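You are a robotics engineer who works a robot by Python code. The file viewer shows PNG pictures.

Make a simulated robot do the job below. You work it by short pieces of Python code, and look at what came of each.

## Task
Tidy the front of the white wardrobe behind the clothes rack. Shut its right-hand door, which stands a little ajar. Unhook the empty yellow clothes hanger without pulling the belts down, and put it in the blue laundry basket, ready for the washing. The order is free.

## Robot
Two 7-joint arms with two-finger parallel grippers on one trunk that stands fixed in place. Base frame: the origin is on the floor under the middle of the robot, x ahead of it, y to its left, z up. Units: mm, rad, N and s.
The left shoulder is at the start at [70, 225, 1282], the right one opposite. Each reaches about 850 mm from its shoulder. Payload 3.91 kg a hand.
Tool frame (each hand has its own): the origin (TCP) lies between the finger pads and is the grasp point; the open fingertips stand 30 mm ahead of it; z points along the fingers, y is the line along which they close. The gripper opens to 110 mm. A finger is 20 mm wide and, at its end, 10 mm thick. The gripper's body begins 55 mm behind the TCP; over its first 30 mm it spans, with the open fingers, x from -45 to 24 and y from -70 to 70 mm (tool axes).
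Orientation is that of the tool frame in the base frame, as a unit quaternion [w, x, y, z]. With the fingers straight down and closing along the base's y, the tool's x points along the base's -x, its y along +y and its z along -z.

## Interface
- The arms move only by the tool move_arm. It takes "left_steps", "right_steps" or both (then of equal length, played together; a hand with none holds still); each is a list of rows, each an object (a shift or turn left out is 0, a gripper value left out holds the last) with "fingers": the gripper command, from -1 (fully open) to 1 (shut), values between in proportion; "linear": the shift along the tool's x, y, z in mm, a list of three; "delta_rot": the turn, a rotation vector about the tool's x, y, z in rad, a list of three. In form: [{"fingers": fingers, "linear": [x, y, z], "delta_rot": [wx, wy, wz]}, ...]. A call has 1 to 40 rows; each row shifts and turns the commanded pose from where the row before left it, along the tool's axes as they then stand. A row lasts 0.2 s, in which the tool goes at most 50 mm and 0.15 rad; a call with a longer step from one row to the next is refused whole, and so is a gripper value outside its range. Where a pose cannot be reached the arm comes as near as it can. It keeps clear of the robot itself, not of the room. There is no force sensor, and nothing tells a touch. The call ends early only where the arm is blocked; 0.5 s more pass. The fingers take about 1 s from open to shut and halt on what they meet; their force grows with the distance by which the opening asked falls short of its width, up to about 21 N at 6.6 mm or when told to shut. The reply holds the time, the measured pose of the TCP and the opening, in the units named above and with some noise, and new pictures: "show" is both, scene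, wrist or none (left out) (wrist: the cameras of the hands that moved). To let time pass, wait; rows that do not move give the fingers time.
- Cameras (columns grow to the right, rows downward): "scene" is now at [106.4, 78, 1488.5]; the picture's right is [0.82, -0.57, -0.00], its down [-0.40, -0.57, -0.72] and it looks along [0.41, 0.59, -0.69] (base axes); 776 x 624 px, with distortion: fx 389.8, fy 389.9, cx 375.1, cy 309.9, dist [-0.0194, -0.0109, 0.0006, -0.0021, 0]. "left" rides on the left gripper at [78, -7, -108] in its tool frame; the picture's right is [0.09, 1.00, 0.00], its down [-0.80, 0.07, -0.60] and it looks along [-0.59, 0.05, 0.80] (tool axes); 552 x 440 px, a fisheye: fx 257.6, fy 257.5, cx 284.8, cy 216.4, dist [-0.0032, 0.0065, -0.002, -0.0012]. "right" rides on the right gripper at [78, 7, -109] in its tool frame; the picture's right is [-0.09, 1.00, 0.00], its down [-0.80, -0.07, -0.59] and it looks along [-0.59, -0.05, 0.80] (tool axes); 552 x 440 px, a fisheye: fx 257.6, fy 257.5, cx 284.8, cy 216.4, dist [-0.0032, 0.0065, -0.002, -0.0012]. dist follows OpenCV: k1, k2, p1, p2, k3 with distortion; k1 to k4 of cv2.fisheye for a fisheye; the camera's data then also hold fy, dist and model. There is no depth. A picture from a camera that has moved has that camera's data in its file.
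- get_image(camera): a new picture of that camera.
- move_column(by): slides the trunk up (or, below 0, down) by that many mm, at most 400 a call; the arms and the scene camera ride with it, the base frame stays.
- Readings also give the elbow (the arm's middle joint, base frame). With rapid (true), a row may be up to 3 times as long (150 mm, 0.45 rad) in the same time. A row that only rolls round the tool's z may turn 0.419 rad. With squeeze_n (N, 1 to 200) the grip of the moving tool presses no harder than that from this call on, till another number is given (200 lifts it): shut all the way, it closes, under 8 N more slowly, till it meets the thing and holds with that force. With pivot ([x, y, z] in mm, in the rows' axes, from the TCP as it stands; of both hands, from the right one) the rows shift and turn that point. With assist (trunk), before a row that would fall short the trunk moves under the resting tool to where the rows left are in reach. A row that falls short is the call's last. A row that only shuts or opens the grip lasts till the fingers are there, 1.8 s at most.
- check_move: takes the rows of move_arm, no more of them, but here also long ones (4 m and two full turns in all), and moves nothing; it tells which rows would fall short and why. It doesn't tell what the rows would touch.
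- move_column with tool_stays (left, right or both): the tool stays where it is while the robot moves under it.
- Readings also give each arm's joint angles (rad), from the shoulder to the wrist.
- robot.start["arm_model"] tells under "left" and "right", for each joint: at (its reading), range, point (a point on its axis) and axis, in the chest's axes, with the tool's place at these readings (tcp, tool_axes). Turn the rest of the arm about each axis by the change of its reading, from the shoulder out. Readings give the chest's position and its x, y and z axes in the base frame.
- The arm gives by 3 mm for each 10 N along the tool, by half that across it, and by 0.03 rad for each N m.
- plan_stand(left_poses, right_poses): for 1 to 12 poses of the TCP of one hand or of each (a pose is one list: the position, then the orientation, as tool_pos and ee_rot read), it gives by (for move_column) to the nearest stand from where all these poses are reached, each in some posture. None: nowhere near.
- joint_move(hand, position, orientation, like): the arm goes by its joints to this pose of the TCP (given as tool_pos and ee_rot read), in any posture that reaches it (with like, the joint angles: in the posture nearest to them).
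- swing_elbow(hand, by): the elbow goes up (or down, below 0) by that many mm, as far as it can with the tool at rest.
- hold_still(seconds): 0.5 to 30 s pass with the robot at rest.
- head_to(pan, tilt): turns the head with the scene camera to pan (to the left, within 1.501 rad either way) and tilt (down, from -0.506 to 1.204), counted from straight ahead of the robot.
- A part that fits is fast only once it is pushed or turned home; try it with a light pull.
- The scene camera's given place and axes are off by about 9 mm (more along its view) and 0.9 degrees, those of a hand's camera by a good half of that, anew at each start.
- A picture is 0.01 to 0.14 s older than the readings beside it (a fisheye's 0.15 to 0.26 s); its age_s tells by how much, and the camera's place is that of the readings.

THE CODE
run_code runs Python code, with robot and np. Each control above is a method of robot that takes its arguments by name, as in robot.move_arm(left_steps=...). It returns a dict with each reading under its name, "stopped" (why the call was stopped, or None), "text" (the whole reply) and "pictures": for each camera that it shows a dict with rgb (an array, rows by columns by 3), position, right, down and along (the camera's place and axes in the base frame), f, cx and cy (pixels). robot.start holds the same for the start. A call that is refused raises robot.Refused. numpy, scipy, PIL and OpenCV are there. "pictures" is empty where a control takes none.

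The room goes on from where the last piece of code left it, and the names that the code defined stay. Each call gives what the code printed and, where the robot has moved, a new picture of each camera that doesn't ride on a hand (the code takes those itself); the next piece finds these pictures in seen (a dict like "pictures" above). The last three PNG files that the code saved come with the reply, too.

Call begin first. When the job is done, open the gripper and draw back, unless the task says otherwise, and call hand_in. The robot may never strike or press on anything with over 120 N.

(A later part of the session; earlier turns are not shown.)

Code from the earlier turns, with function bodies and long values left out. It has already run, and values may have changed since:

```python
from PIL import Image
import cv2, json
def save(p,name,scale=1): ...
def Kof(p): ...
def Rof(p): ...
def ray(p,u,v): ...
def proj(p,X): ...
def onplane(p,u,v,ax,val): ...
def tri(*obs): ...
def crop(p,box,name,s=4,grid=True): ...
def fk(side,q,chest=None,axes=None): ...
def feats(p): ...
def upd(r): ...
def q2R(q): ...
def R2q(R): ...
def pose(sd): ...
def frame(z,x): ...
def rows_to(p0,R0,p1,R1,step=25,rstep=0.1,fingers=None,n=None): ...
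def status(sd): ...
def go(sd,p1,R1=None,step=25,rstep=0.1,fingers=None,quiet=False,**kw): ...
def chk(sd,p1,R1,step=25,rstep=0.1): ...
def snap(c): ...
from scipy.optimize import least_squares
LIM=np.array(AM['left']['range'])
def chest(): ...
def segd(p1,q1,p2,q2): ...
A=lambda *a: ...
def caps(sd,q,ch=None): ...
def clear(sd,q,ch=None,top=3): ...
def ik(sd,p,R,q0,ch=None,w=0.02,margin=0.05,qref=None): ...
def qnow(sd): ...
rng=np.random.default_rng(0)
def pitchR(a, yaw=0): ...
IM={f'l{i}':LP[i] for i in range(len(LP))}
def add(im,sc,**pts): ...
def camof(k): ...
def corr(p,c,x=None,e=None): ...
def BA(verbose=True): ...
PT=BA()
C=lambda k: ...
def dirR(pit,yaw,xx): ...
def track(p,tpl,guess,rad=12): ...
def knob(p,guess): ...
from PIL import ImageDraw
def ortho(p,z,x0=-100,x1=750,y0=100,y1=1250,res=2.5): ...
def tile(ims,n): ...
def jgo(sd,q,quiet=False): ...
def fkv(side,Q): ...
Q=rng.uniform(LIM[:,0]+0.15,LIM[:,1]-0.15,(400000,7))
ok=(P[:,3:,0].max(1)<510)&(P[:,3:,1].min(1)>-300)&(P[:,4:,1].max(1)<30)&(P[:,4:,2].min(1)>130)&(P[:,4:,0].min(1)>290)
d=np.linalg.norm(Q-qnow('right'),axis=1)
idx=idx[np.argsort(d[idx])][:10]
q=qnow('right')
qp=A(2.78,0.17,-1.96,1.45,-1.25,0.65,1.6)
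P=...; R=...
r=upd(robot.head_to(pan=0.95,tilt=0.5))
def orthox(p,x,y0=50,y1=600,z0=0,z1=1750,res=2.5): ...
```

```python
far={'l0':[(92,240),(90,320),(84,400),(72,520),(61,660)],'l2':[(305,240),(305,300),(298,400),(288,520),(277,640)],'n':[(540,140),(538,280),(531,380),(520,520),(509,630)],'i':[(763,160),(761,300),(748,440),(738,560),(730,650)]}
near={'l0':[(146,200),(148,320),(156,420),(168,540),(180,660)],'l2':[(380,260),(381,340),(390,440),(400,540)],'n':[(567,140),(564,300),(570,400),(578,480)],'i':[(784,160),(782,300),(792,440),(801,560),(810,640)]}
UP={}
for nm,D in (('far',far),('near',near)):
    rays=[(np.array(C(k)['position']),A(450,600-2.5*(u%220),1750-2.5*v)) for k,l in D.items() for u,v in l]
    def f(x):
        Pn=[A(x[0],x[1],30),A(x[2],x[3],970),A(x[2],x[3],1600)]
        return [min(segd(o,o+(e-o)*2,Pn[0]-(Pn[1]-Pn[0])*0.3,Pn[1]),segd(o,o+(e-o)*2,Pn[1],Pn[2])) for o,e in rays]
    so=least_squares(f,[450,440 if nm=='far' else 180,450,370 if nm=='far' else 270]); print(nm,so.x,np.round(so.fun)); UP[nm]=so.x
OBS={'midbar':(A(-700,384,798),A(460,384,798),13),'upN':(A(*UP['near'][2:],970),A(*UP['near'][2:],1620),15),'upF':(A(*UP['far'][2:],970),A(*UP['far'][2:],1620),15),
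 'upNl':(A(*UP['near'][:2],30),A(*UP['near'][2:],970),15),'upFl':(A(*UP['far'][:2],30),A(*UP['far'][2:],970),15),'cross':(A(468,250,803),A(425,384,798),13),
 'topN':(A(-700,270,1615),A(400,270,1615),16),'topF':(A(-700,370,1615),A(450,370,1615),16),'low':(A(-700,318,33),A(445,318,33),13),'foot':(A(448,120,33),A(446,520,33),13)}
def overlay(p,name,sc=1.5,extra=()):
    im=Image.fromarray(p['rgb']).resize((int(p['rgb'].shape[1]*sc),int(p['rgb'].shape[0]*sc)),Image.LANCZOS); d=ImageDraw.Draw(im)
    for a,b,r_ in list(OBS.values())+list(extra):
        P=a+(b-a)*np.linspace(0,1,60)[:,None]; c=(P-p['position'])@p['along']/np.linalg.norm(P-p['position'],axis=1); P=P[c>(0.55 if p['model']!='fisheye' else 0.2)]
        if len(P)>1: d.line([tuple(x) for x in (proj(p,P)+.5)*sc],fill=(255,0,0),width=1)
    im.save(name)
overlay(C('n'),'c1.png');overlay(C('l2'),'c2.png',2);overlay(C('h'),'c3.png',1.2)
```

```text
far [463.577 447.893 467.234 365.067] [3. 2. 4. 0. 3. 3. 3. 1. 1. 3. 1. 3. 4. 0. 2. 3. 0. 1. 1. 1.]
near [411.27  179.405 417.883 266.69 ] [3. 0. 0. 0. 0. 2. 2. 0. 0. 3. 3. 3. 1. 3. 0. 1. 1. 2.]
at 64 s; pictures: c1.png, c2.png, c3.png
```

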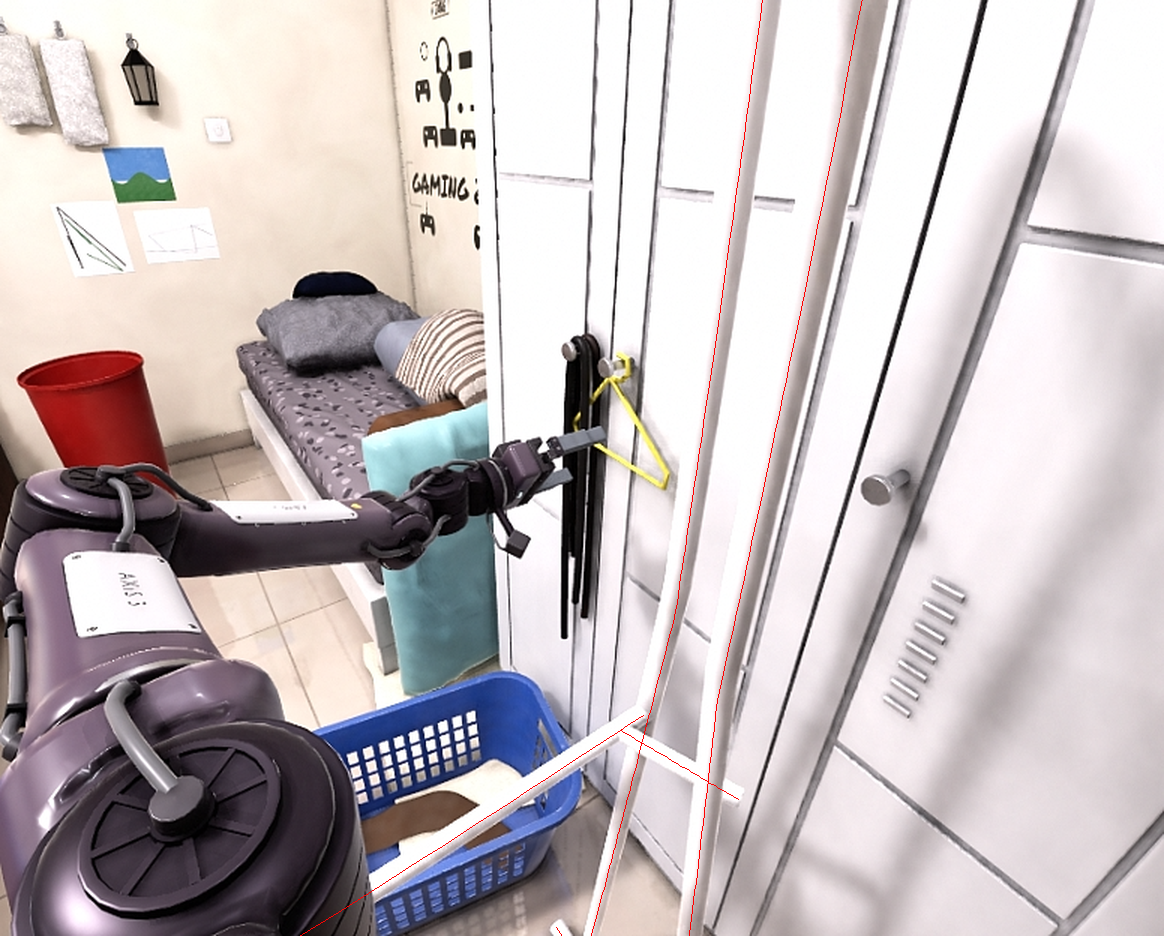

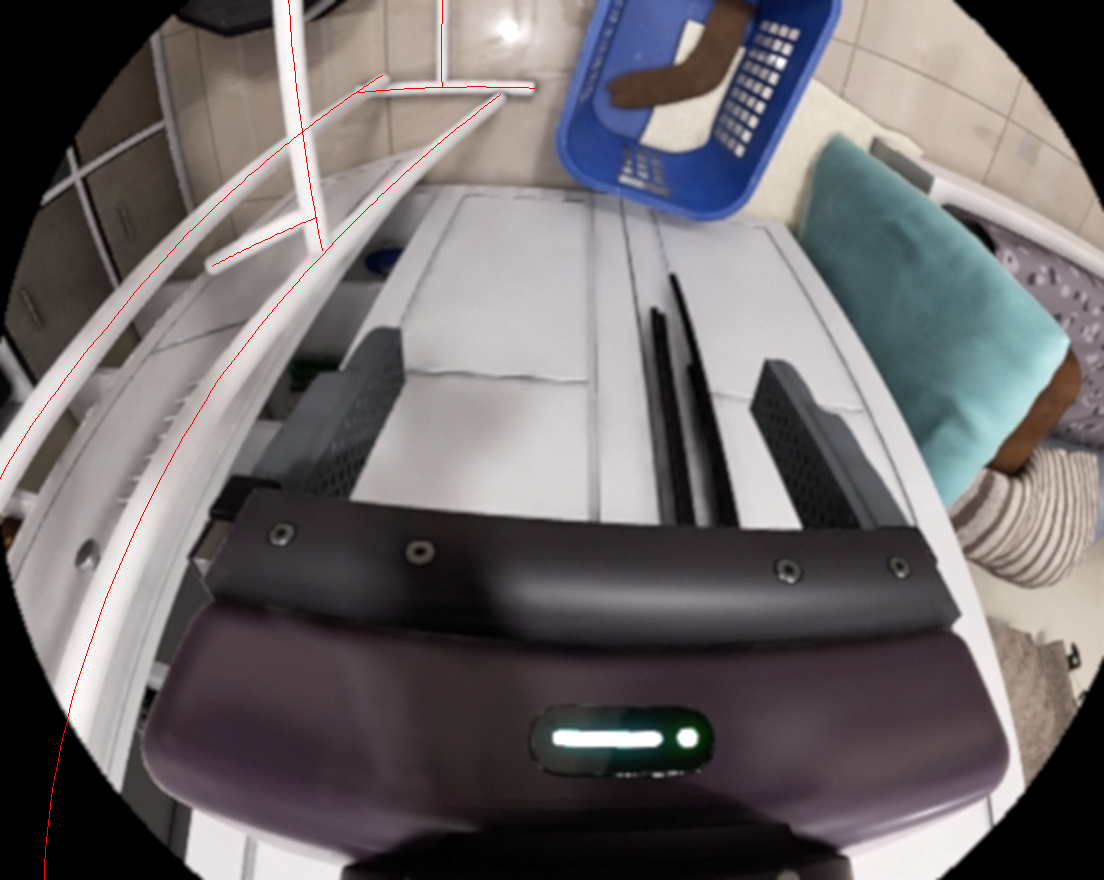

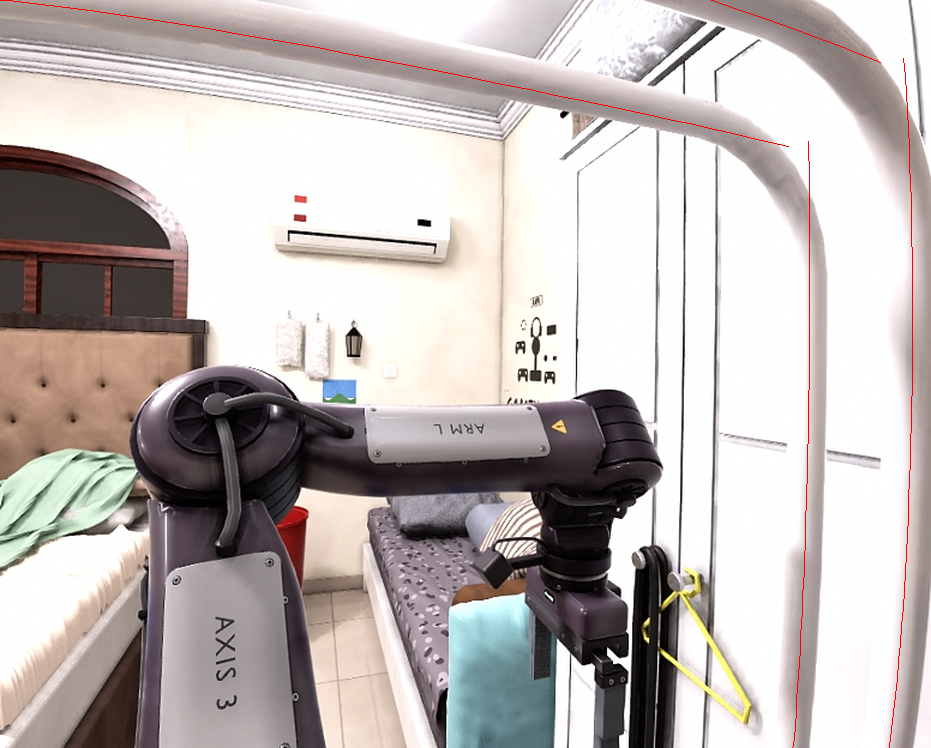

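```python
import time
from scipy.optimize import minimize
u=(PT['AP']-PT['RT']); u[0]=0; u/=np.linalg.norm(u)
Rg=frame([1,0,0],-u); Gp=(PT['AP']+PT['RT'])/2; Tg=Gp.copy(); Tg[0]=644
print(Rg,Gp)
hook=[PT['AP'],A(660,683,1075),A(660,671,1085),A(660,672,1105),A(660,694,1113)]
loop=[PT['RT'],PT['RB'],PT['LB'],PT['LT'],PT['AP'],PT['RT']]
HW=np.array([a+(b-a)*t for a,b in zip(loop[:-1],loop[1:]) for t in (np.linspace(0,1,6)[:-1] if np.linalg.norm(b-a)>50 else [0])]+hook[1:])
HT=(HW-Tg)@Rg; print(HT.round())
TOOLS=np.array([(0,0,15,18),(0,0,-20,22)]+[(-10,y,z,40) for y in (-50,0,50) for z in (-85,)]+[(0,0,-120,45),(0,0,-155,45),(45,0,-125,22),(85,-7,-118,30)],float)
def spheres(Q,ch,hang=True):
    P,ax,R=fkv('left',Q); P=P+A(3,3,0); P[...,2]+=np.reshape(ch,(-1,1))
    L=[];rad=[];nm=[]
    def addp(p,r,n): L.append(p);rad.append(r);nm.append(n)
    for t in (0.3,0.47,0.65,0.82): addp(P[:,1]+(P[:,3]-P[:,1])*t,62,'upper')
    for s_ in (-25,25): addp(P[:,3]+ax[:,3]*s_,58,'elbow')
    for t in (0.2,0.4,0.6,0.8): addp(P[:,3]+(P[:,4]-P[:,3])*t,48,'fore')
    for s_ in (-15,15): addp(P[:,4]+ax[:,4]*s_,50,'w5')
    addp(P[:,5],55,'w6')
    for v in TOOLS: addp(P[:,7]+R@v[:3],v[3],'hand')
    if hang:
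        for v in HT: addp(P[:,7]+R@v,8,'hanger')
    return np.stack(L,1),np.array(rad),nm,P,R
def dseg(X,a,b):
    d=b-a;t=np.clip(((X-a)@d)/(d@d),0,1); return np.linalg.norm(X-a-t[...,None]*d,axis=-1)
def dbox(X,lo,hi):
    q=np.maximum(lo-X,X-hi); return np.linalg.norm(np.maximum(q,0),axis=-1)+np.minimum(q.max(-1),0)
BC=A(325,808,0);BU=A(np.cos(-0.2),np.sin(-0.2),0);BV=A(-BU[1],BU[0],0)
def dbasket(X):
    a=np.abs((X-BC)@BU);b=np.abs((X-BC)@BV);z=X[...,2];f=np.clip(z/285,0,1)
    qa=a-(235+55*f-70);qb=b-(135+55*f-70); d2=np.hypot(np.maximum(qa,0),np.maximum(qb,0))+np.minimum(np.maximum(qa,qb),0)-70
    return np.hypot(d2,np.maximum(z-290,0))-8
RP=fkv('right',qnow('right')[None])[0][0]
def dists(Q,ch,hang=True):
    X,rad,nm,P,R=spheres(Q,ch,hang); D={}
    for k,(a,b,r_) in OBS.items(): D[k]=dseg(X,a,b)-r_-rad
    D['wardrobe']=620-X[...,0]-rad; D['basket']=dbasket(X)-rad; D['cabinet']=X[...,1]+440-rad
    D['bed']=dbox(X,A(330,1100,0),A(900,3000,900))-rad
    D['base']=np.maximum(np.hypot(X[...,0],X[...,1])-290,X[...,2]-300)-rad
    Y=X.copy();Y[...,2]-=np.reshape(ch,(-1,1)); up=np.array([n in('upper',) for n in nm])*45
    D['chest']=dbox(Y,A(-30,-150,-170),A(155,150,100))-rad+up; D['column']=dbox(Y,A(-170,-110,-2000),A(-10,110,200))-rad+up
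    D['head']=dseg(Y,A(70,0,100),A(80,0,320))-110-rad
    D['rarm']=np.minimum.reduce([dseg(Y,RP[1],RP[3]),dseg(Y,RP[3],RP[4]),dseg(Y,RP[4],RP[5]),dseg(Y,RP[5],RP[7])-25])-60-rad
    far_=np.array([n in('hand','hanger') for n in nm])
    D['self']=np.where(far_,np.minimum(np.linalg.norm(X-P[:,1:2],axis=-1)-80,np.linalg.norm(X-(P[:,1:2]+P[:,3:4])/2,axis=-1)-65)-rad,999)
    return D,nm,P,R
def report(Q,ch,hang=True,top=3):
    Q=np.atleast_2d(Q); D,nm,P,R=dists(Q,np.full(len(Q),ch) if np.isscalar(ch) else ch,hang)
    o=sorted((round(float(v.min())),k,nm[int(v.min(0).argmin())]) for k,v in D.items()); return o[:top]
print(report(qnow('left'),1141,False))
# candidate folded postures
t0=time.time()
Q=rng.uniform(LIM[:,0]+0.15,LIM[:,1]-0.15,(300000,7)); Q[:,1]=rng.uniform(-0.25,0.45,len(Q))
P,_,R=fkv('left',Q); ok=(P[:,3:,1].max(1)<262)&(P[:,3:,0].max(1)<400); Q=Q[ok]; print(len(Q))
m=np.full(len(Q),999.)
for ch in (1250,1150,1050,950,850,750,650):
    D,nm,P,R=dists(Q,np.full(len(Q),ch)); mm=np.min([v.min(1) for v in D.values()],0); m=np.minimum(m,mm); k=m>25; Q=Q[k];m=m[k]; print(ch,len(Q))
QF=Q;MF=m; print(time.time()-t0)
P,_,R=fkv('left',QF)
for i in np.argsort(-MF)[:15]: print(QF[i].round(2),round(MF[i]),P[i,3].round(),P[i,4].round(),P[i,7].round())
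```

```text
[[-0.     0.     1.   ]
 [-0.784  0.62   0.   ]
 [-0.62  -0.784  0.   ]] [ 661.641  641.661 1020.536]
[[ 86.  -0.  19.]
 [ 99.  21.  19.]
 [ 65.  45.  18.]
 [ 32.  70.  17.]
 [ -2.  95.  17.]
 [-35. 119.  16.]
 [-69. 144.  16.]
 [-84. 136.  13.]
 [-84. 109.  14.]
 [-85.  81.  14.]
 [-85.  54.  15.]
 [-85.  27.  15.]
 [-86.  -0.  16.]
 [-51.   0.  17.]
 [-17.   0.  17.]
 [ 17.  -0.  18.]
 [ 51.  -0.  19.]
 [-66. -17.  16.]
 [-63. -32.  16.]
 [-76. -47.  16.]
 [-98. -40.  16.]]
[(58, 'wardrobe', 'hand'), (148, 'chest', 'upper'), (159, 'head', 'upper')]
56656
1250 6754
1150 6262
1050 5186
950 3965
850 2833
750 1875
650 1011
18.735007286071777
[-0.95  0.11 -2.08  1.03 -0.21  1.01  1.46] 60 [-183.  238. -166.] [-400.   52. -179.] [-459. -135.  -44.]
[-1.    0.1  -1.75  0.27 -0.15  0.28 -1.21] 59 [-188.  232. -159.] [-432.  205. -305.] [-666.  119. -387.]
[-0.96  0.1  -1.99  0.4   0.96  0.   -1.23] 58 [-183.  236. -166.] [-431.  180. -296.] [-456.   52. -527.]
[-1.    0.08 -1.77  0.29 -0.48  0.14 -1.57] 56 [-188.  227. -160.] [-431.  187. -303.] [-691.  137. -307.]
[-0.96  0.13 -1.95  0.63  0.16  1.02  0.64] 56 [-182.  245. -166.] [-426.  138. -271.] [-520.  -81. -264.]
[-0.98  0.09 -2.17  0.64  0.18 -0.31  0.34] 56 [-188.  235. -159.] [-445.  130. -227.] [-660.   41. -348.]
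[-0.91  0.1  -2.28  0.59 -0.61  0.03 -0.76] 56 [-178.  237. -173.] [-437.  153. -259.] [-697.  173. -211.]
[-0.99  0.09 -2.13  0.56 -1.18  1.57  0.16] 55 [-189.  233. -157.] [-446.  143. -243.] [-476.   23.  -80.]
[-0.97  0.13 -2.03  0.51  1.1   1.85 -2.35] 55 [-185.  244. -162.] [-438.  168. -271.] [-420.    2. -193.]
[-0.92  0.13 -1.92  0.83 -0.   -1.57  0.36] 55 [-175.  243. -177.] [-398.   87. -264.] [-525.  181. -394.]
[-0.96  0.09 -2.26  1.14  0.69 -0.49  1.36] 55 [-186.  236. -162.] [-405.   56. -121.] [-531. -128. -251.]
[ 0.69  0.13 -1.02  1.77 -0.55  0.26 -0.09] 55 [ 267.  245. -222.] [ 377.   -0. -124.] [ 334. -257.  -85.]
[-0.95  0.1  -2.32  1.27  0.04 -0.86  2.25] 54 [-185.  239. -163.] [-390.   55.  -87.] [-612.  -38. -131.]
[-0.97  0.13 -2.07  0.61  1.12 -1.62 -1.73] 54 [-186.  245. -161.] [-440.  148. -250.] [-471.  258. -414.]
[-0.95  0.14 -1.91  1.1   0.19  0.86 -0.78] 54 [-181.  247. -168.] [-373.   39. -206.] [-393. -203. -167.]
at 64 s; pictures: none, as the robot has not moved
```

```python
qA,e1,e2=ik('left',A(470,600,1040),Rg,qnow('left'),margin=0.15); print('A',qA,e1,report(qA,1141))
# final postures in the basket
fin=[]
for yaw in np.arange(0,6.28,0.4):
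    z=A(0.1,0.28,-1);R=frame(z,[np.cos(yaw),np.sin(yaw),0]); cen=R@HT.mean(0); p=A(300,800,70)-cen
    q,e1,e2=ik('left',p,R,A(0.6,2.0,-0.6,1.0,-0.8,0.3,0),ch=510,margin=0.1,w=0.01)
    print(round(yaw,1),p.round(),q.round(2),round(e1),report(q,510,top=2),fkv('left',q[None])[0][0,3].round())
```

```text
A [ 1.445  2.027 -1.842  1.801  0.38   0.24   2.439] 0.00011258055704438055 [(117, 'wardrobe', 'hand'), (142, 'chest', 'upper'), (147, 'upF', 'hanger')]
0.0 [329. 830.  98.] [ 1.05  1.12 -2.07  0.24 -0.67  0.62 -1.94] 0 [(8, 'basket', 'hanger'), (97, 'base', 'upper')] [189. 485. -79.]
0.4 [312. 839.  99.] [ 1.03  1.15 -2.09  0.25 -0.62  0.65 -1.52] 0 [(7, 'basket', 'hanger'), (98, 'base', 'upper')] [180. 490. -78.]
0.8 [294. 841.  98.] [ 0.97  1.19 -1.89  0.25 -0.71  0.57 -1.28] 0 [(20, 'basket', 'hanger'), (98, 'base', 'upper')] [171. 494. -77.]
1.2 [275. 836.  95.] [ 0.81  1.26 -1.4   0.32 -0.87  0.33 -1.13] 0 [(26, 'basket', 'hanger'), (102, 'base', 'upper')] [148. 503. -72.]
1.6 [261. 824.  90.] [ 0.47  1.41 -1.06  0.61 -0.82  0.23 -0.63] 0 [(33, 'basket', 'hanger'), (114, 'base', 'upper')] [105. 516. -53.]
2.0 [253. 807.  84.] [ 0.22  1.51 -0.95  0.82 -0.71  0.24 -0.05] 0 [(20, 'basket', 'hanger'), (126, 'base', 'upper')] [ 86. 521. -31.]
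2.4 [252. 789.  79.] [ 0.18  1.57 -1.01  0.96 -0.63  0.22  0.47] 0 [(11, 'basket', 'w5'), (136, 'base', 'upper')] [ 80. 523. -15.]
2.8 [258. 773.  75.] [ 0.2   1.59 -1.05  1.04 -0.61  0.18  0.91] 0 [(-4, 'basket', 'hand'), (141, 'base', 'upper')] [ 79. 523.  -8.]
3.2 [270. 760.  73.] [ 0.21  1.58 -1.03  1.08 -0.64  0.13  1.31] 0 [(-10, 'basket', 'hand'), (140, 'base', 'upper')] [ 80. 523. -10.]
3.6 [287. 752.  72.] [ 0.19  1.55 -0.93  1.07 -0.7   0.09  1.67] 0 [(-19, 'basket', 'hand'), (133, 'base', 'upper')] [ 83. 522. -18.]
4.0 [306. 750.  74.] [ 0.04  1.47 -0.61  1.   -0.81  0.01  1.96] 0 [(-37, 'basket', 'hand'), (123, 'base', 'upper')] [ 85. 520. -40.]
4.4 [324. 757.  77.] [ 0.04  1.32 -0.29  0.85 -0.97 -0.18  2.12] 0 [(-35, 'basket', 'hand'), (97, 'base', 'upper')] [ 90. 512. -78.]
4.8 [338. 770.  82.] [ 0.17  1.16  0.    0.67 -1.04 -0.46  2.2 ] 0 [(-12, 'basket', 'hand'), (75, 'base', 'upper')] [ 107.  498. -113.]
5.2 [345. 787.  88.] [ 0.33  1.09  0.15  0.5  -0.99 -0.65  2.34] 0 [(7, 'basket', 'fore'), (70, 'base', 'upper')] [ 129.  490. -121.]
5.6 [344. 804.  93.] [-1.05  1.87 -0.1   1.   -0.37  0.36 -2.19] 33 [(17, 'basket', 'w5'), (145, 'chest', 'upper')] [151. 510.  27.]
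6.0 [337. 820.  97.] [-1.05  1.86 -0.11  0.96 -0.35  0.39 -1.82] 36 [(-3, 'basket', 'hanger'), (145, 'chest', 'upper')] [148. 511.  25.]
at 64 s; pictures: none, as the robot has not moved
```

```python
def pen(Q,ch,marg=60):
    D,nm,P,R=dists(Q,ch); c=0
    for k,v in D.items():
        mg=marg if k not in('chest','column','head','self','rarm','base') else 40
        c=c+(np.maximum(mg-v,0)**2).sum(1)
    c=c+(np.maximum(-100-P[:,3:,0],0)**2).sum(1)
    return c/400
def optimise(qA,qF,qB,H1,H2,n=14,it=150):
    Q0=np.r_[np.linspace(qA,qF,n+1),np.linspace(qF,qB,n+1)[1:]]; N=len(Q0)
    chs=np.r_[np.full(n+1,H1),np.full(n,H2)].astype(float); mids=np.linspace(H1,H2,9)[1:]
    W=A(1.5,1.5,1,1,.7,.6,.3)
    def f(x):
        Q=np.r_[qA[None],x.reshape(-1,7),qB[None]]
        Qa=np.r_[Q,np.tile(Q[n],(len(mids),1))]; ca=np.r_[chs,mids]
        E=np.r_[np.zeros((1,7)),np.eye(7)*1e-4]; c=pen((Qa[:,None]+E).reshape(-1,7),np.repeat(ca,8)).reshape(-1,8)
        g=(c[:,1:]-c[:,:1])/1e-4; G=g[:N].copy(); G[n]+=g[N:].sum(0)
        d=np.diff(Q,axis=0)*W; sm=8*(d**2).sum(); G[1:]+=16*d*W; G[:-1]-=16*d*W
        return c[:,0].sum()+sm,G[1:-1].ravel()
    so=minimize(f,Q0[1:-1].ravel(),jac=True,method='L-BFGS-B',bounds=[(a+0.15,b-0.15) for a,b in LIM]*(N-2),options={'maxiter':it})
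    Q=np.r_[qA[None],so.x.reshape(-1,7),qB[None]]; return Q,so.fun
def dense(Q,k=4): return np.concatenate([np.linspace(a,b,k,endpoint=False) for a,b in zip(Q[:-1],Q[1:])]+[Q[-1:]])
H1,H2=1200,620
qB,e1,e2=ik('left',A(300,720,430),frame([0.3,0.45,-1],[-1,0,0]),A(0.9,1.8,-1.0,1.3,-0.8,0.3,1.5),ch=H2,margin=0.2); print(qB,e1,report(qB,H2))
P,_,R=fkv('left',QF); ok=(P[:,3:,0].min(1)>-50); cand=np.where(ok)[0]; print(len(cand))
dd=np.linalg.norm((QF[cand]-qA)*A(1.5,1.5,1,1,.7,.6,.3),axis=1); cand=cand[np.argsort(dd)][:4]
SOL=[];t0=time.time()
for i in cand:
    Q,c=optimise(qA,QF[i],qB,H1,H2,it=80); SOL.append((c,Q)); n=14
    print(round(c,1),Q[n].round(2),report(dense(Q[:n+1]),H1,top=2),report(np.tile(Q[n],(30,1)),np.linspace(H1,H2,30),top=2),report(dense(Q[n:]),H2,top=2),round(time.time()-t0))
    if time.time()-t0>45: break
```

```text
[ 0.754  2.114 -1.07   1.671 -0.92   0.025  1.299] 8.925768403615496e-05 [(31, 'midbar', 'upper'), (130, 'basket', 'hanger'), (138, 'chest', 'upper')]
677
198.4 [ 0.72  0.18 -1.55  1.91  0.27  0.05  0.79] [(-44, 'upN', 'hand'), (-28, 'upF', 'hand')] [(23, 'base', 'elbow'), (40, 'chest', 'hand')] [(-34, 'upNl', 'hand'), (-18, 'basket', 'hand')] 3
117.5 [ 0.72  0.18 -1.59  1.88  0.93  0.15  2.49] [(-25, 'upNl', 'hand'), (-19, 'upN', 'hand')] [(23, 'base', 'elbow'), (43, 'chest', 'w5')] [(-43, 'upNl', 'hand'), (-21, 'basket', 'hand')] 5
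36.3 [ 0.71  0.17 -1.36  1.76 -0.14  0.61  2.76] [(-44, 'midbar', 'hand'), (-8, 'upNl', 'hanger')] [(23, 'base', 'elbow'), (47, 'chest', 'hand')] [(-34, 'basket', 'hand'), (-32, 'upNl', 'hand')] 8
88.9 [ 0.72  0.17 -1.5   1.82  0.16 -0.27  2.59] [(-43, 'midbar', 'hand'), (-17, 'upNl', 'hanger')] [(22, 'base', 'elbow'), (53, 'midbar', 'elbow')] [(-45, 'upNl', 'hand'), (-29, 'basket', 'hand')] 11
at 64 s; pictures: none, as the robot has not moved
```

```python
W=A(1.5,1.5,1,1,.7,.6,.35)
def mind(Q,ch):
    D,nm,P,R=dists(Q,np.full(len(Q),ch)); m=np.full(len(Q),999.)
    for k,v in D.items(): m=np.minimum(m,v.min(1)+(15 if k in('chest','column','head','self','rarm','base') else 0))
    return np.minimum(m,P[:,3:,0].min(1)+250)
def rrt(qa,qb,ch,marg=30,tmax=20):
    T=[[qa],[qb]];Pa=[[-1],[-1]];t0=time.time();k=0
    lo,hi=LIM[:,0]+0.15,LIM[:,1]-0.15
    def ext(k,qt,mx):
        Ar=np.array(T[k]); d=np.linalg.norm((Ar-qt)*W,axis=1); i=int(d.argmin()); L=min(d[i],mx)
        if L<1e-6: return i,True
        n=int(L/0.06)+1; Qs=Ar[i]+(qt-Ar[i])*(np.arange(1,n+1)/n*L/d[i])[:,None]; ok=mind(Qs,ch)>marg
        j=n if ok.all() else int(np.argmin(ok))
        if j==0: return None,False
        for jj in sorted(set(list(range(4,j,5))+[j-1])):
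            T[k].append(Qs[jj]);Pa[k].append(i);i=len(T[k])-1
        return i,(j==n and L>=d.min()-1e-9)
    while time.time()-t0<tmax:
        qt=rng.uniform(lo,hi) if rng.random()<0.5 else np.clip(qa+(qb-qa)*rng.random()+rng.normal(0,0.7,7),lo,hi)
        i,_=ext(k,qt,0.9)
        if i is not None:
            j,done=ext(1-k,T[k][i],4)
            if done:
                def back(k,i):
                    o=[]
                    while i>=0: o.append(T[k][i]);i=Pa[k][i]
                    return o
                a,b=back(k,i),back(1-k,j); path=a[::-1]+b[1:]
                return np.array(path if k==0 else path[::-1])
        k=1-k
    return None
def resample(Q,n):
    s_=np.r_[0,np.cumsum(np.linalg.norm(np.diff(Q,axis=0)*W,axis=1))]; t=np.linspace(0,s_[-1],n)
    return np.array([np.interp(t,s_,Q[:,j]) for j in range(7)]).T
def short(Q,ch,marg=30,it=150):
    Q=resample(Q,80)
    for _ in range(it):
        i,j=sorted(rng.integers(0,len(Q),2))
        if j-i<3: continue
        S_=np.linspace(Q[i],Q[j],j-i+1)
        if rng.random()<0.5:
            msk=rng.random(7)<0.4; S_=np.where(msk,S_,Q[i:j+1])
        if (mind(dense(S_,2),ch)>marg).all(): Q[i:j+1]=S_; Q=resample(Q,80)
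    return Q
H1,H2=1250,660
qF=A(0.72,0.17,-1.40,1.78,0,0.3,2.0)
# choose best roll/wrist for the fold
Qc=np.tile(qF,(3000,1)); Qc[:,4:]+=rng.normal(0,[0.4,0.4,1.0],(3000,3)); Qc[:,:4]+=rng.normal(0,[.04,.03,.15,.1],(3000,4)); Qc=np.clip(Qc,LIM[:,0]+.15,LIM[:,1]-.15)
m=np.min([mind(Qc,ch) for ch in (1250,1100,1000,900,800,730,660)],0); i=m.argmax(); qF=Qc[i]; print(qF,m[i])
Rb=frame([0.25,0.5,-1],[0,1,0])
qB,e1,e2=ik('left',A(260,780,420),Rb,A(0.5,1.5,-1.0,1.2,-0.8,0.2,-0.4),ch=H2,margin=0.2,qref=A(0.5,1.2,-1.0,1.2,-0.8,0.2,-0.4),w=0.05); print(qB,e1,report(qB,H2),report(qA,H1))
t0=time.time(); p1=rrt(qA,qF,H1); print(None if p1 is None else len(p1),time.time()-t0)
t0=time.time(); p2=rrt(qF,qB,H2); print(None if p2 is None else len(p2),time.time()-t0)
```

```text
[ 0.652  0.089 -1.332  1.666  0.269  0.816  2.809] 67.02898693336851
[ 0.742  2.052 -1.261  1.493 -0.753  0.035 -0.276] 0.00884338779094057 [(4, 'midbar', 'upper'), (78, 'basket', 'hanger'), (141, 'chest', 'upper')] [(117, 'wardrobe', 'hand'), (142, 'chest', 'upper'), (147, 'upF', 'hanger')]
66 11.202641248703003
None 20.004320859909058
at 64 s; pictures: none, as the robot has not moved
```

```python
H2=640
def poseopt(q0,ch,cen,zdir=None,wz=3,marg=70,wq=0.5):
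    def f(x):
        Q=x+np.r_[np.zeros((1,7)),np.eye(7)*1e-4]; c=pen(Q,np.full(8,ch),marg); P,_,R=fkv('left',Q)
        cc=P[:,7]+R@HT.mean(0)+A(3,3,ch); c=c+(((cc-cen)/A(30,20,15))**2).sum(1)+wq*((Q-q0)**2).sum(1)
        if zdir is not None: c=c+wz*((R[:,:,2]-zdir)**2).sum(1)
        return c[0],(c[1:]-c[0])/1e-4
    so=minimize(f,q0,jac=True,method='L-BFGS-B',bounds=[(a+0.15,b-0.15) for a,b in LIM]); return so.x,so.fun
for q7 in (-0.6,0.5,1.5,2.5):
    q,c=poseopt(A(0.5,1.4,-1.0,1.0,-0.7,0.2,q7),H2,A(290,800,380),A(0.2,0.6,-0.77)); X,rad,nm,P,R=spheres(q[None],H2)
    print(q.round(2),round(c,1),report(q,H2),P[0,3].round(),P[0,7].round(),R[0][:,2].round(2))
    if q7==1.5: qB=q
t0=time.time(); p2=rrt(qF,qB,H2,tmax=40); print(None if p2 is None else len(p2),time.time()-t0)
```

```text
[ 0.87  1.75 -1.05  0.99 -1.19 -0.1  -0.95] 0.6 [(67, 'midbar', 'upper'), (119, 'basket', 'hanger'), (148, 'chest', 'upper')] [ 49. 524. 671.] [264. 830. 409.] [ 0.04  0.4  -0.91]
[ 1.21  1.89 -1.41  1.32 -1.15 -0.19  0.34] 1.0 [(66, 'midbar', 'upper'), (83, 'basket', 'hanger'), (146, 'chest', 'upper')] [ -0. 516. 671.] [246. 786. 388.] [ 0.05  0.42 -0.91]
[ 0.85  1.74 -1.1   1.33 -1.25 -0.28  1.87] 0.9 [(67, 'midbar', 'upper'), (72, 'basket', 'hanger'), (148, 'chest', 'upper')] [ 50. 524. 671.] [293. 752. 373.] [-0.05  0.45 -0.89]
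[ 0.73  1.71 -0.94  1.21 -1.15 -0.2   2.85] 0.5 [(69, 'basket', 'hanger'), (69, 'midbar', 'upper'), (148, 'chest', 'upper')] [ 61. 525. 668.] [332. 773. 388.] [ 0.08  0.43 -0.9 ]
58 23.493502855300903
at 64 s; pictures: none, as the robot has not moved
```

```python
def refine(Q,ch,n=45,it=150,marg=70,ws=25):
    Q=resample(Q,n); qa,qb=Q[0],Q[-1]
    def f(x):
        Q=np.r_[qa[None],x.reshape(-1,7),qb[None]]
        E=np.r_[np.zeros((1,7)),np.eye(7)*1e-4]; c=pen((Q[:,None]+E).reshape(-1,7),np.full(8*n,ch),marg).reshape(-1,8)
        G=(c[:,1:]-c[:,:1])/1e-4; d=np.diff(Q,axis=0)*W; G[1:]+=2*ws*d*W; G[:-1]-=2*ws*d*W
        return c[:,0].sum()+ws*(d**2).sum(),G[1:-1].ravel()
    for rep in range(4):
        x0=Q[1:-1].ravel(); lo=np.maximum(np.tile(LIM[:,0]+.15,n-2),x0-0.15); hi=np.minimum(np.tile(LIM[:,1]-.15,n-2),x0+0.15)
        so=minimize(f,x0,jac=True,method='L-BFGS-B',bounds=list(zip(np.minimum(lo,hi),hi)),options={'maxiter':it//4})
        Qn=resample(np.r_[qa[None],so.x.reshape(-1,7),qb[None]],n)
        if mind(dense(Qn,3),ch).min()<15: print('reject');break
        Q=Qn
    return Q
def show(Q,ch,every=3):
    for i in list(range(0,len(Q)-1,every))+[len(Q)-1]:
        X,rad,nm,P,R=spheres(Q[i][None],ch); print(i,Q[i].round(2),'el',P[0,3].round(),'tcp',P[0,7].round(),'z',R[0][:,2].round(1),report(Q[i],ch,top=2))
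t0=time.time()
s1=short(p1,H1);s2=short(p2,H2); print(time.time()-t0)
f1=refine(s1,H1);f2=refine(s2,H2); print(time.time()-t0)
show(f1,H1);print(report(dense(f1),H1));show(f2,H2);print(report(dense(f2),H2))
```

```text
1.522824764251709
10.511937379837036
0 [ 1.44  2.03 -1.84  1.8   0.38  0.24  2.44] el [ -45.  503. 1260.] tcp [ 470.  600. 1153.] z [ 1. -0.  0.] [(117, 'wardrobe', 'hand'), (142, 'chest', 'upper')]
3 [ 1.32  2.03 -1.85  1.83  0.32  0.5   1.99] el [ -44.  503. 1274.] tcp [ 446.  539. 1090.] z [ 0.9 -0.3 -0.2] [(107, 'wardrobe', 'hanger'), (111, 'upF', 'hanger')]
6 [ 1.18  2.03 -1.87  1.84  0.26  0.76  1.64] el [ -39.  503. 1289.] tcp [ 392.  484. 1025.] z [ 0.8 -0.5 -0.3] [(73, 'upF', 'hanger'), (104, 'upFl', 'hand')]
9 [ 1.04  2.02 -1.9   1.86  0.17  1.07  1.4 ] el [ -32.  504. 1302.] tcp [313. 426. 987.] z [ 0.5 -0.8 -0.3] [(77, 'midbar', 'hanger'), (85, 'upF', 'hanger')]
12 [ 0.9   1.98 -1.93  1.91  0.06  1.31  1.32] el [ -16.  508. 1309.] tcp [231. 369. 973.] z [ 0.3 -0.9 -0.2] [(68, 'upFl', 'hanger'), (69, 'midbar', 'hanger')]
15 [ 0.8   1.83 -1.97  1.98 -0.01  1.34  1.39] el [  21.  520. 1287.] tcp [188. 292. 956.] z [ 0.1 -1.  -0. ] [(69, 'upNl', 'hanger'), (70, 'midbar', 'hand')]
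18 [ 0.74  1.66 -1.9   2.02 -0.01  1.28  1.44] el [  59.  526. 1253.] tcp [199. 227. 954.] z [-0.  -1.   0.1] [(69, 'upNl', 'hanger'), (74, 'midbar', 'hand')]
21 [ 0.71  1.49 -1.8   2.03  0.04  1.16  1.51] el [  95.  523. 1215.] tcp [232. 168. 953.] z [-0.1 -1.   0.1] [(69, 'midbar', 'w6'), (91, 'upNl', 'hand')]
24 [ 0.67  1.31 -1.73  2.01  0.07  1.08  1.63] el [ 127.  510. 1173.] tcp [245. 109. 952.] z [-0.1 -1.   0.2] [(82, 'midbar', 'w6'), (86, 'upNl', 'w6')]
27 [ 0.64  1.12 -1.69  1.98  0.1   1.01  1.79] el [ 156.  488. 1132.] tcp [253.  48. 961.] z [-0.1 -1.   0.3] [(70, 'upNl', 'w6'), (83, 'upN', 'w6')]
30 [ 0.64  0.94 -1.62  1.94  0.14  0.96  1.97] el [ 184.  457. 1096.] tcp [273.  -9. 986.] z [-0.2 -0.9  0.3] [(72, 'upNl', 'w5'), (76, 'upN', 'w5')]
33 [ 0.63  0.76 -1.54  1.88  0.17  0.92  2.16] el [ 207.  418. 1066.] tcp [ 294.  -63. 1022.] z [-0.2 -0.9  0.4] [(76, 'upNl', 'w5'), (78, 'chest', 'hanger')]
36 [ 0.63  0.58 -1.48  1.82  0.2   0.88  2.34] el [ 227.  374. 1042.] tcp [ 309. -114. 1062.] z [-0.2 -0.8  0.5] [(56, 'chest', 'hanger'), (85, 'upN', 'fore')]
39 [ 0.64  0.4  -1.43  1.76  0.23  0.86  2.52] el [ 242.  323. 1025.] tcp [ 312. -161. 1112.] z [-0.2 -0.8  0.6] [(48, 'chest', 'hanger'), (91, 'upN', 'fore')]
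42 [ 0.65  0.21 -1.37  1.71  0.25  0.83  2.7 ] el [ 252.  270. 1016.] tcp [ 312. -201. 1170.] z [-0.2 -0.7  0.7] [(61, 'chest', 'hanger'), (74, 'upN', 'elbow')]
44 [ 0.65  0.09 -1.33  1.67  0.27  0.82  2.81] el [ 256.  233. 1015.] tcp [ 311. -223. 1212.] z [-0.2 -0.6  0.8] [(61, 'chest', 'upper'), (72, 'upN', 'elbow')]
[(47, 'chest', 'hanger'), (66, 'upFl', 'hanger'), (67, 'midbar', 'hanger')]
0 [ 0.65  0.09 -1.33  1.67  0.27  0.82  2.81] el [256. 233. 405.] tcp [ 311. -223.  602.] z [-0.2 -0.6  0.8] [(32, 'base', 'elbow'), (61, 'chest', 'upper')]
3 [ 0.7   0.29 -1.42  1.79  0.24  0.73  2.59] el [261. 293. 419.] tcp [ 304. -196.  554.] z [-0.2 -0.7  0.6] [(44, 'base', 'elbow'), (57, 'chest', 'hanger')]
6 [ 0.74  0.49 -1.52  1.92  0.22  0.62  2.36] el [255. 350. 439.] tcp [ 296. -164.  499.] z [-0.2 -0.9  0.5] [(41, 'chest', 'hanger'), (42, 'base', 'w5')]
9 [ 0.78  0.7  -1.62  2.04  0.18  0.58  2.16] el [240. 403. 469.] tcp [ 282. -118.  460.] z [-0.2 -0.9  0.3] [(40, 'base', 'w5'), (40, 'chest', 'hanger')]
12 [ 0.83  0.91 -1.7   2.17  0.14  0.64  2.04] el [216. 450. 504.] tcp [255. -65. 445.] z [-0.2 -0.9  0.3] [(40, 'base', 'w6'), (41, 'chest', 'hanger')]
15 [ 0.88  1.12 -1.77  2.25  0.12  0.73  1.96] el [181. 488. 545.] tcp [245.  -9. 440.] z [-0.2 -1.   0.2] [(41, 'base', 'hand'), (50, 'chest', 'hanger')]
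18 [ 0.93  1.35 -1.81  2.28  0.08  0.84  1.83] el [135. 514. 587.] tcp [254.  52. 432.] z [-0.1 -1.   0.1] [(39, 'base', 'hanger'), (56, 'chest', 'hand')]
21 [ 1.    1.55 -1.82  2.24 -0.06  1.09  1.85] el [ 90. 525. 622.] tcp [250. 124. 432.] z [-0.2 -1.   0.1] [(38, 'base', 'hanger'), (65, 'chest', 'hanger')]
24 [ 1.06  1.69 -1.84  2.14 -0.25  1.43  1.87] el [ 52. 526. 645.] tcp [237. 207. 444.] z [-0.2 -1.   0.2] [(38, 'base', 'hanger'), (59, 'chest', 'hanger')]
27 [ 1.1   1.81 -1.89  1.89 -0.45  1.48  1.89] el [ 19. 521. 660.] tcp [252. 316. 395.] z [ 0. -1.  0.] [(52, 'base', 'hanger'), (74, 'midbar', 'upper')]
30 [ 1.16  1.91 -1.78  1.63 -0.51  1.46  1.72] el [ -6. 515. 669.] tcp [300. 449. 408.] z [ 0.3 -0.9 -0.2] [(63, 'upFl', 'hanger'), (67, 'midbar', 'upper')]
33 [ 1.2   1.88 -1.54  1.51 -0.55  1.18  1.71] el [  4. 518. 667.] tcp [392. 519. 449.] z [ 0.5 -0.7 -0.4] [(69, 'basket', 'hanger'), (69, 'midbar', 'upper')]
36 [ 1.17  1.82 -1.36  1.45 -0.66  0.72  1.84] el [ 20. 521. 667.] tcp [450. 592. 448.] z [ 0.7 -0.4 -0.6] [(69, 'midbar', 'upper'), (70, 'basket', 'hanger')]
39 [ 1.08  1.78 -1.21  1.37 -0.83  0.31  1.85] el [ 33. 523. 668.] tcp [444. 679. 436.] z [ 0.6  0.  -0.8] [(69, 'basket', 'hanger'), (69, 'midbar', 'upper')]
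42 [ 0.95  1.74 -1.14  1.34 -1.06 -0.07  1.84] el [ 47. 524. 668.] tcp [369. 732. 386.] z [ 0.3  0.3 -0.9] [(69, 'midbar', 'upper'), (70, 'basket', 'hanger')]
44 [ 0.85  1.74 -1.1   1.33 -1.25 -0.28  1.87] el [ 50. 524. 671.] tcp [293. 752. 373.] z [-0.1  0.4 -0.9] [(67, 'midbar', 'upper'), (72, 'basket', 'hanger')]
[(30, 'base', 'hanger'), (39, 'chest', 'hanger'), (55, 'basket', 'hanger')]
at 64 s; pictures: none, as the robot has not moved
```

```python
r=go('left',A(595,Tg[1],Tg[2]),Rg,step=12,fingers=0.35)
r=upd(robot.hold_still(seconds=0.7)); status('left')
def markL(name,pts=None,sc=2):
    p0=snap('left'); p=corr(p0,'left'); im=Image.fromarray(p['rgb']).resize((552*sc,440*sc),Image.LANCZOS); d=ImageDraw.Draw(im)
    if pts is not None:
        for u,v in (proj(p,pts)+.5)*sc: d.ellipse([u-2,v-2,u+2,v+2],fill='red')
    im.save(name); return p0
IM['l10']=markL('l10.png',np.array([PT[k] for k in ('RB','RT','AP','LB','LT','K1')]+[Gp]))
```

```text
left tcp [ 596.3  640.1 1022.1] z [ 1.    -0.003  0.003] x [-0.001 -0.785 -0.62 ] w 35.5 
  q [1.539, 1.581, -1.965, 1.311, 0.445, 0.25, 2.583] elbow [84.1, 523.7, 1134.1] chest [3.4, 2.8, 1140.2] stop None
left tcp [ 596.2  640.1 1022. ] z [ 1.    -0.002  0.003] x [ 0.    -0.784 -0.621] w 35.5 
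  q [1.539, 1.581, -1.965, 1.312, 0.447, 0.248, 2.583] elbow [84.1, 523.7, 1134.1] chest [3.3, 2.8, 1140.2] stop None
at 67 s; pictures: scene, l10.png
```

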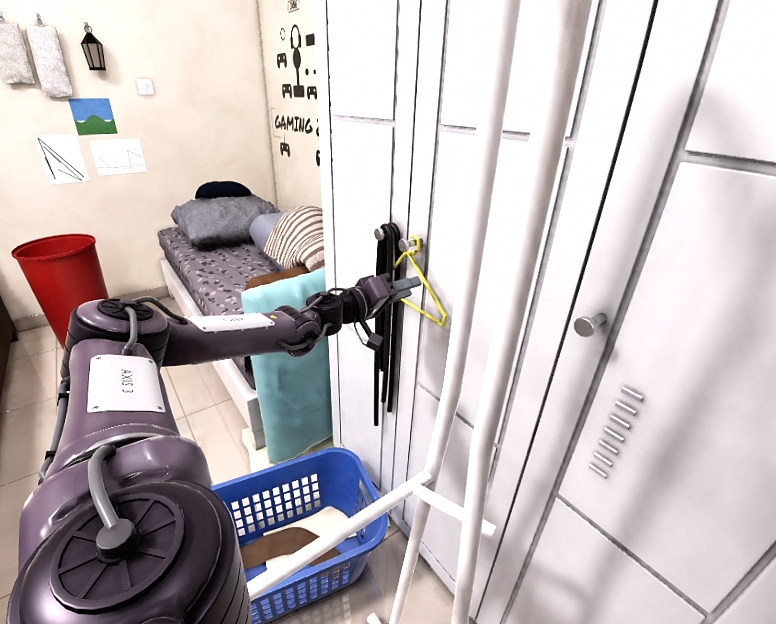

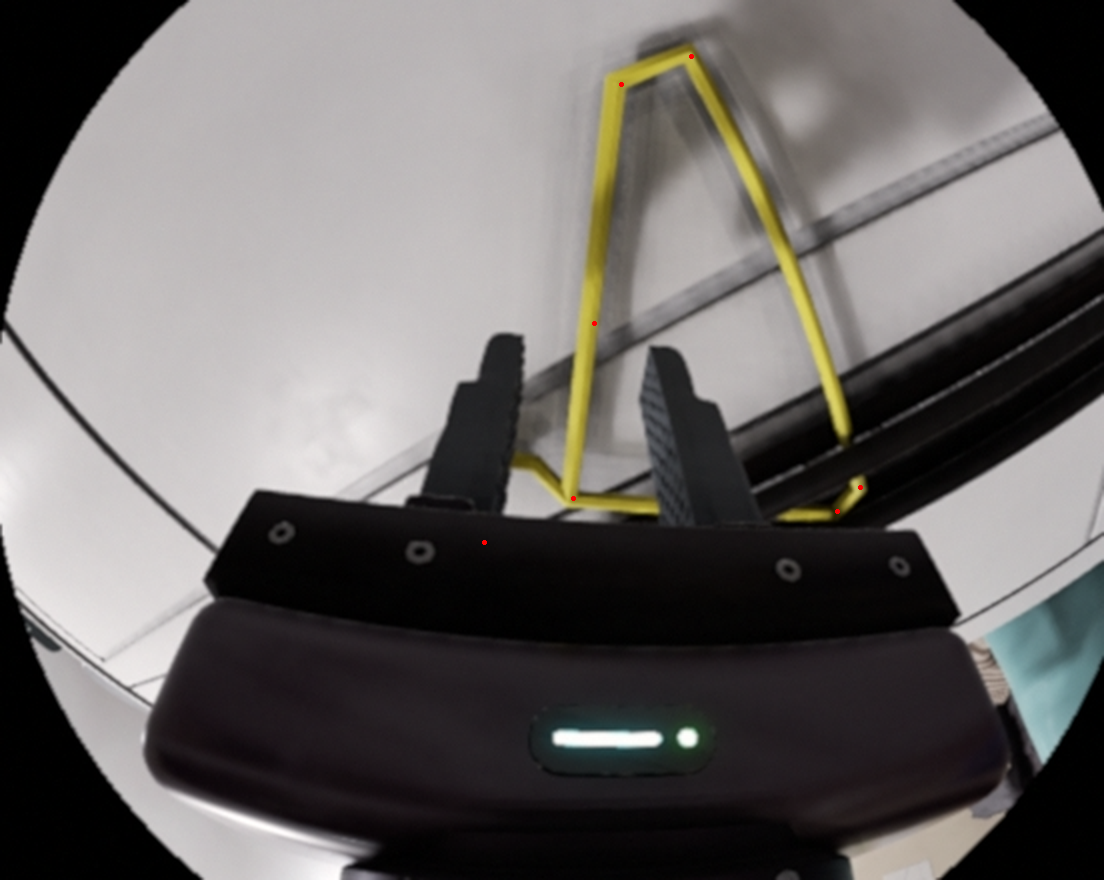

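```python
T,R=pose('left')
r=go('left',A(646,Tg[1]-0.5,Tg[2]+0.7),Rg,step=6)
r=upd(robot.hold_still(seconds=0.5)); status('left')
IM['l11']=markL('l11.png',np.array([PT[k] for k in ('RB','RT','AP','LB','LT','K1')]+[Gp]))
crop(snap('scene'),(350,210,470,350),'c1.png',7)
```

```text
left tcp [ 644.7  641.5 1018.5] z [1.    0.003 0.002] x [ 0.003 -0.787 -0.617] w 35.5 
  q [1.492, 1.408, -1.948, 1.126, 0.469, 0.234, 2.658] elbow [139.3, 517.8, 1128.1] chest [3.7, 2.7, 1140.2] stop None
left tcp [ 644.8  641.1 1018.8] z [1.    0.004 0.003] x [ 0.005 -0.787 -0.618] w 35.5 
  q [1.494, 1.41, -1.948, 1.127, 0.468, 0.232, 2.656] elbow [139.3, 517.8, 1128.1] chest [3.7, 2.7, 1140.2] stop None
at 69 s; pictures: scene, l11.png, c1.png
```

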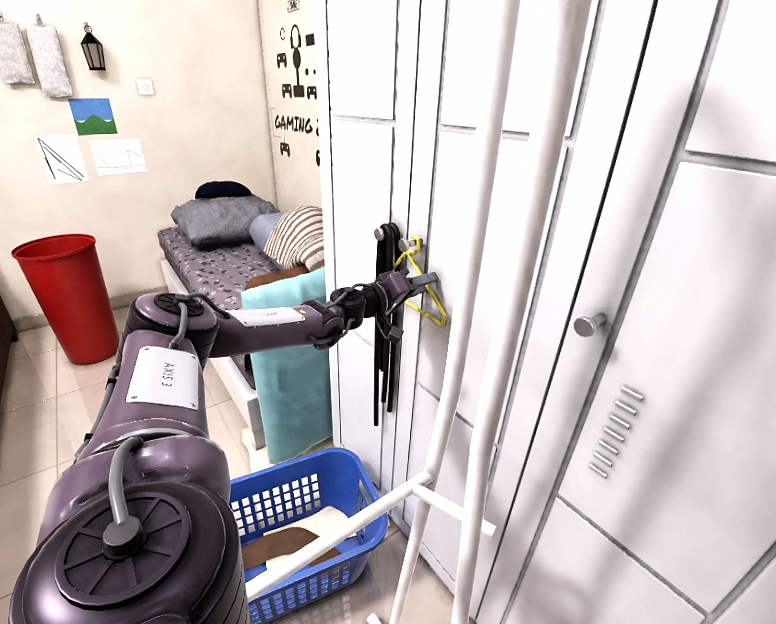

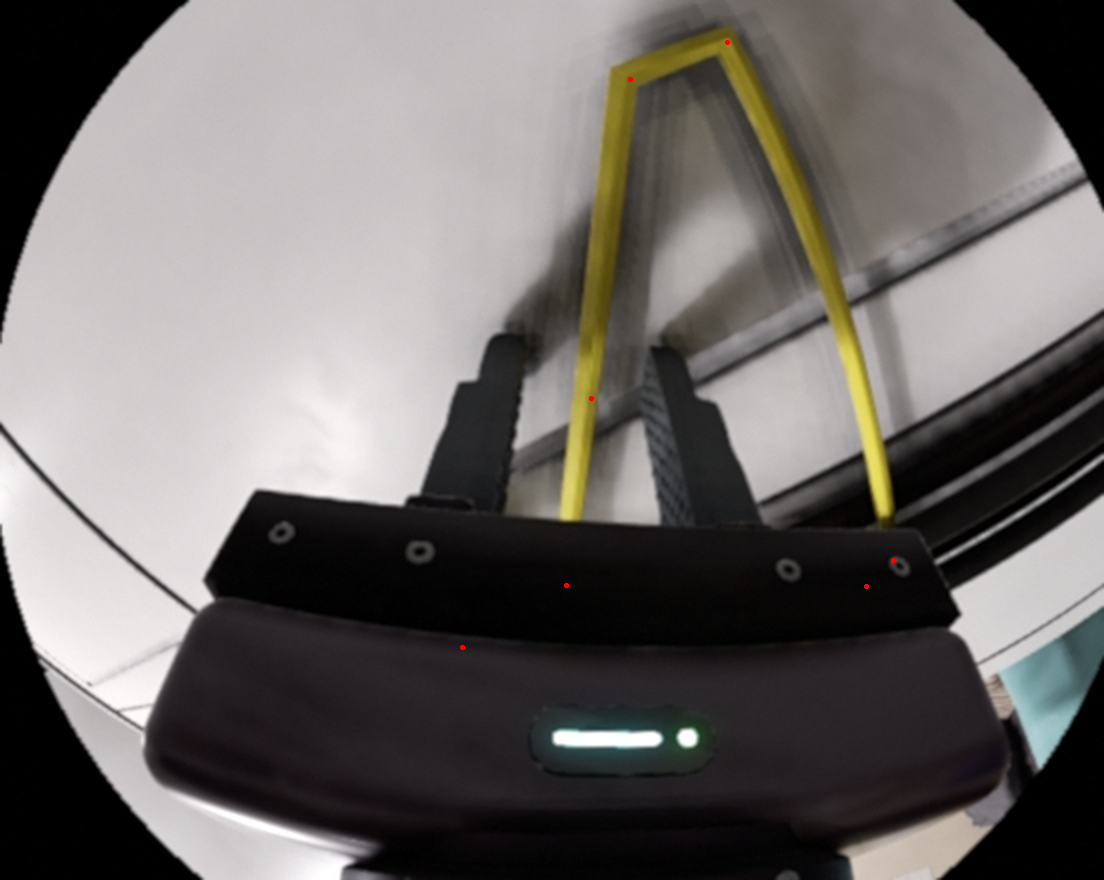

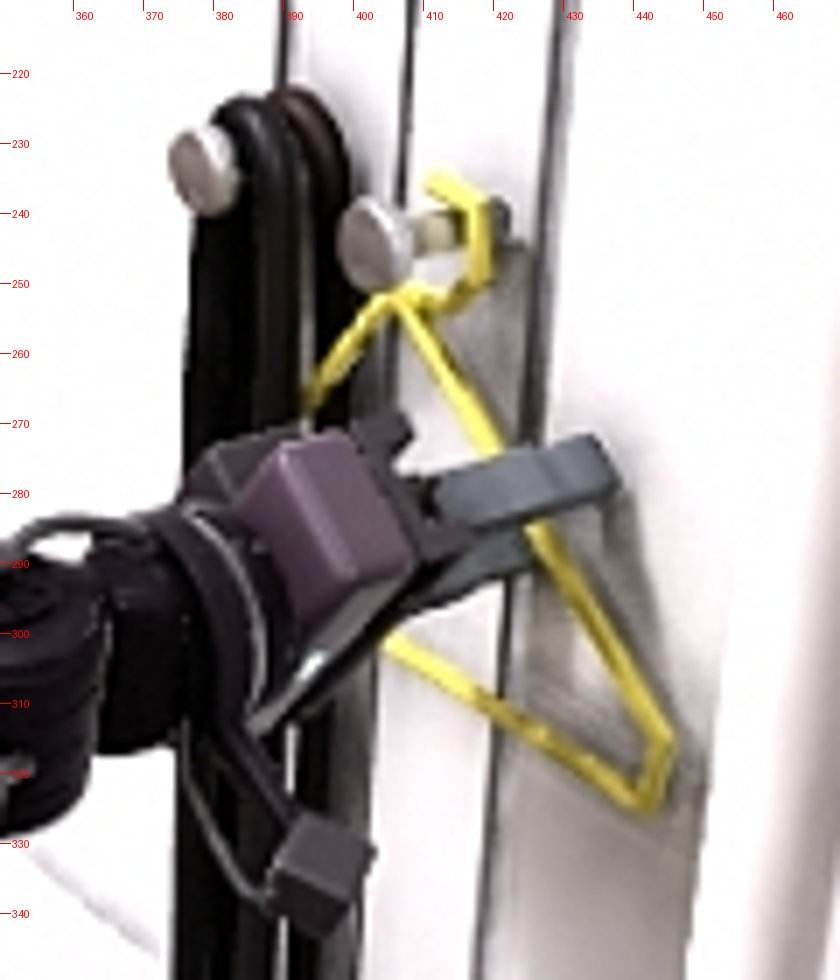

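```python
r=upd(robot.move_arm(left_steps=[{'fingers':0.55},{'fingers':0.75},{'fingers':1.0},{},{}]))
status('left')
IM['l12']=markL('l12.png',np.array([PT[k] for k in ('RB','RT','AP','LB','LT','K1')]+[Gp]))
crop(snap('scene'),(350,210,470,350),'c1.png',7)
```

```text
left tcp [ 645.   640.9 1019.5] z [1.    0.004 0.001] x [ 0.004 -0.786 -0.618] w 6.9 
  q [1.494, 1.408, -1.946, 1.126, 0.464, 0.236, 2.658] elbow [139.3, 517.8, 1128.1] chest [4.3, 3.1, 1141.9] stop None
at 71 s; pictures: scene, l12.png, c1.png
```

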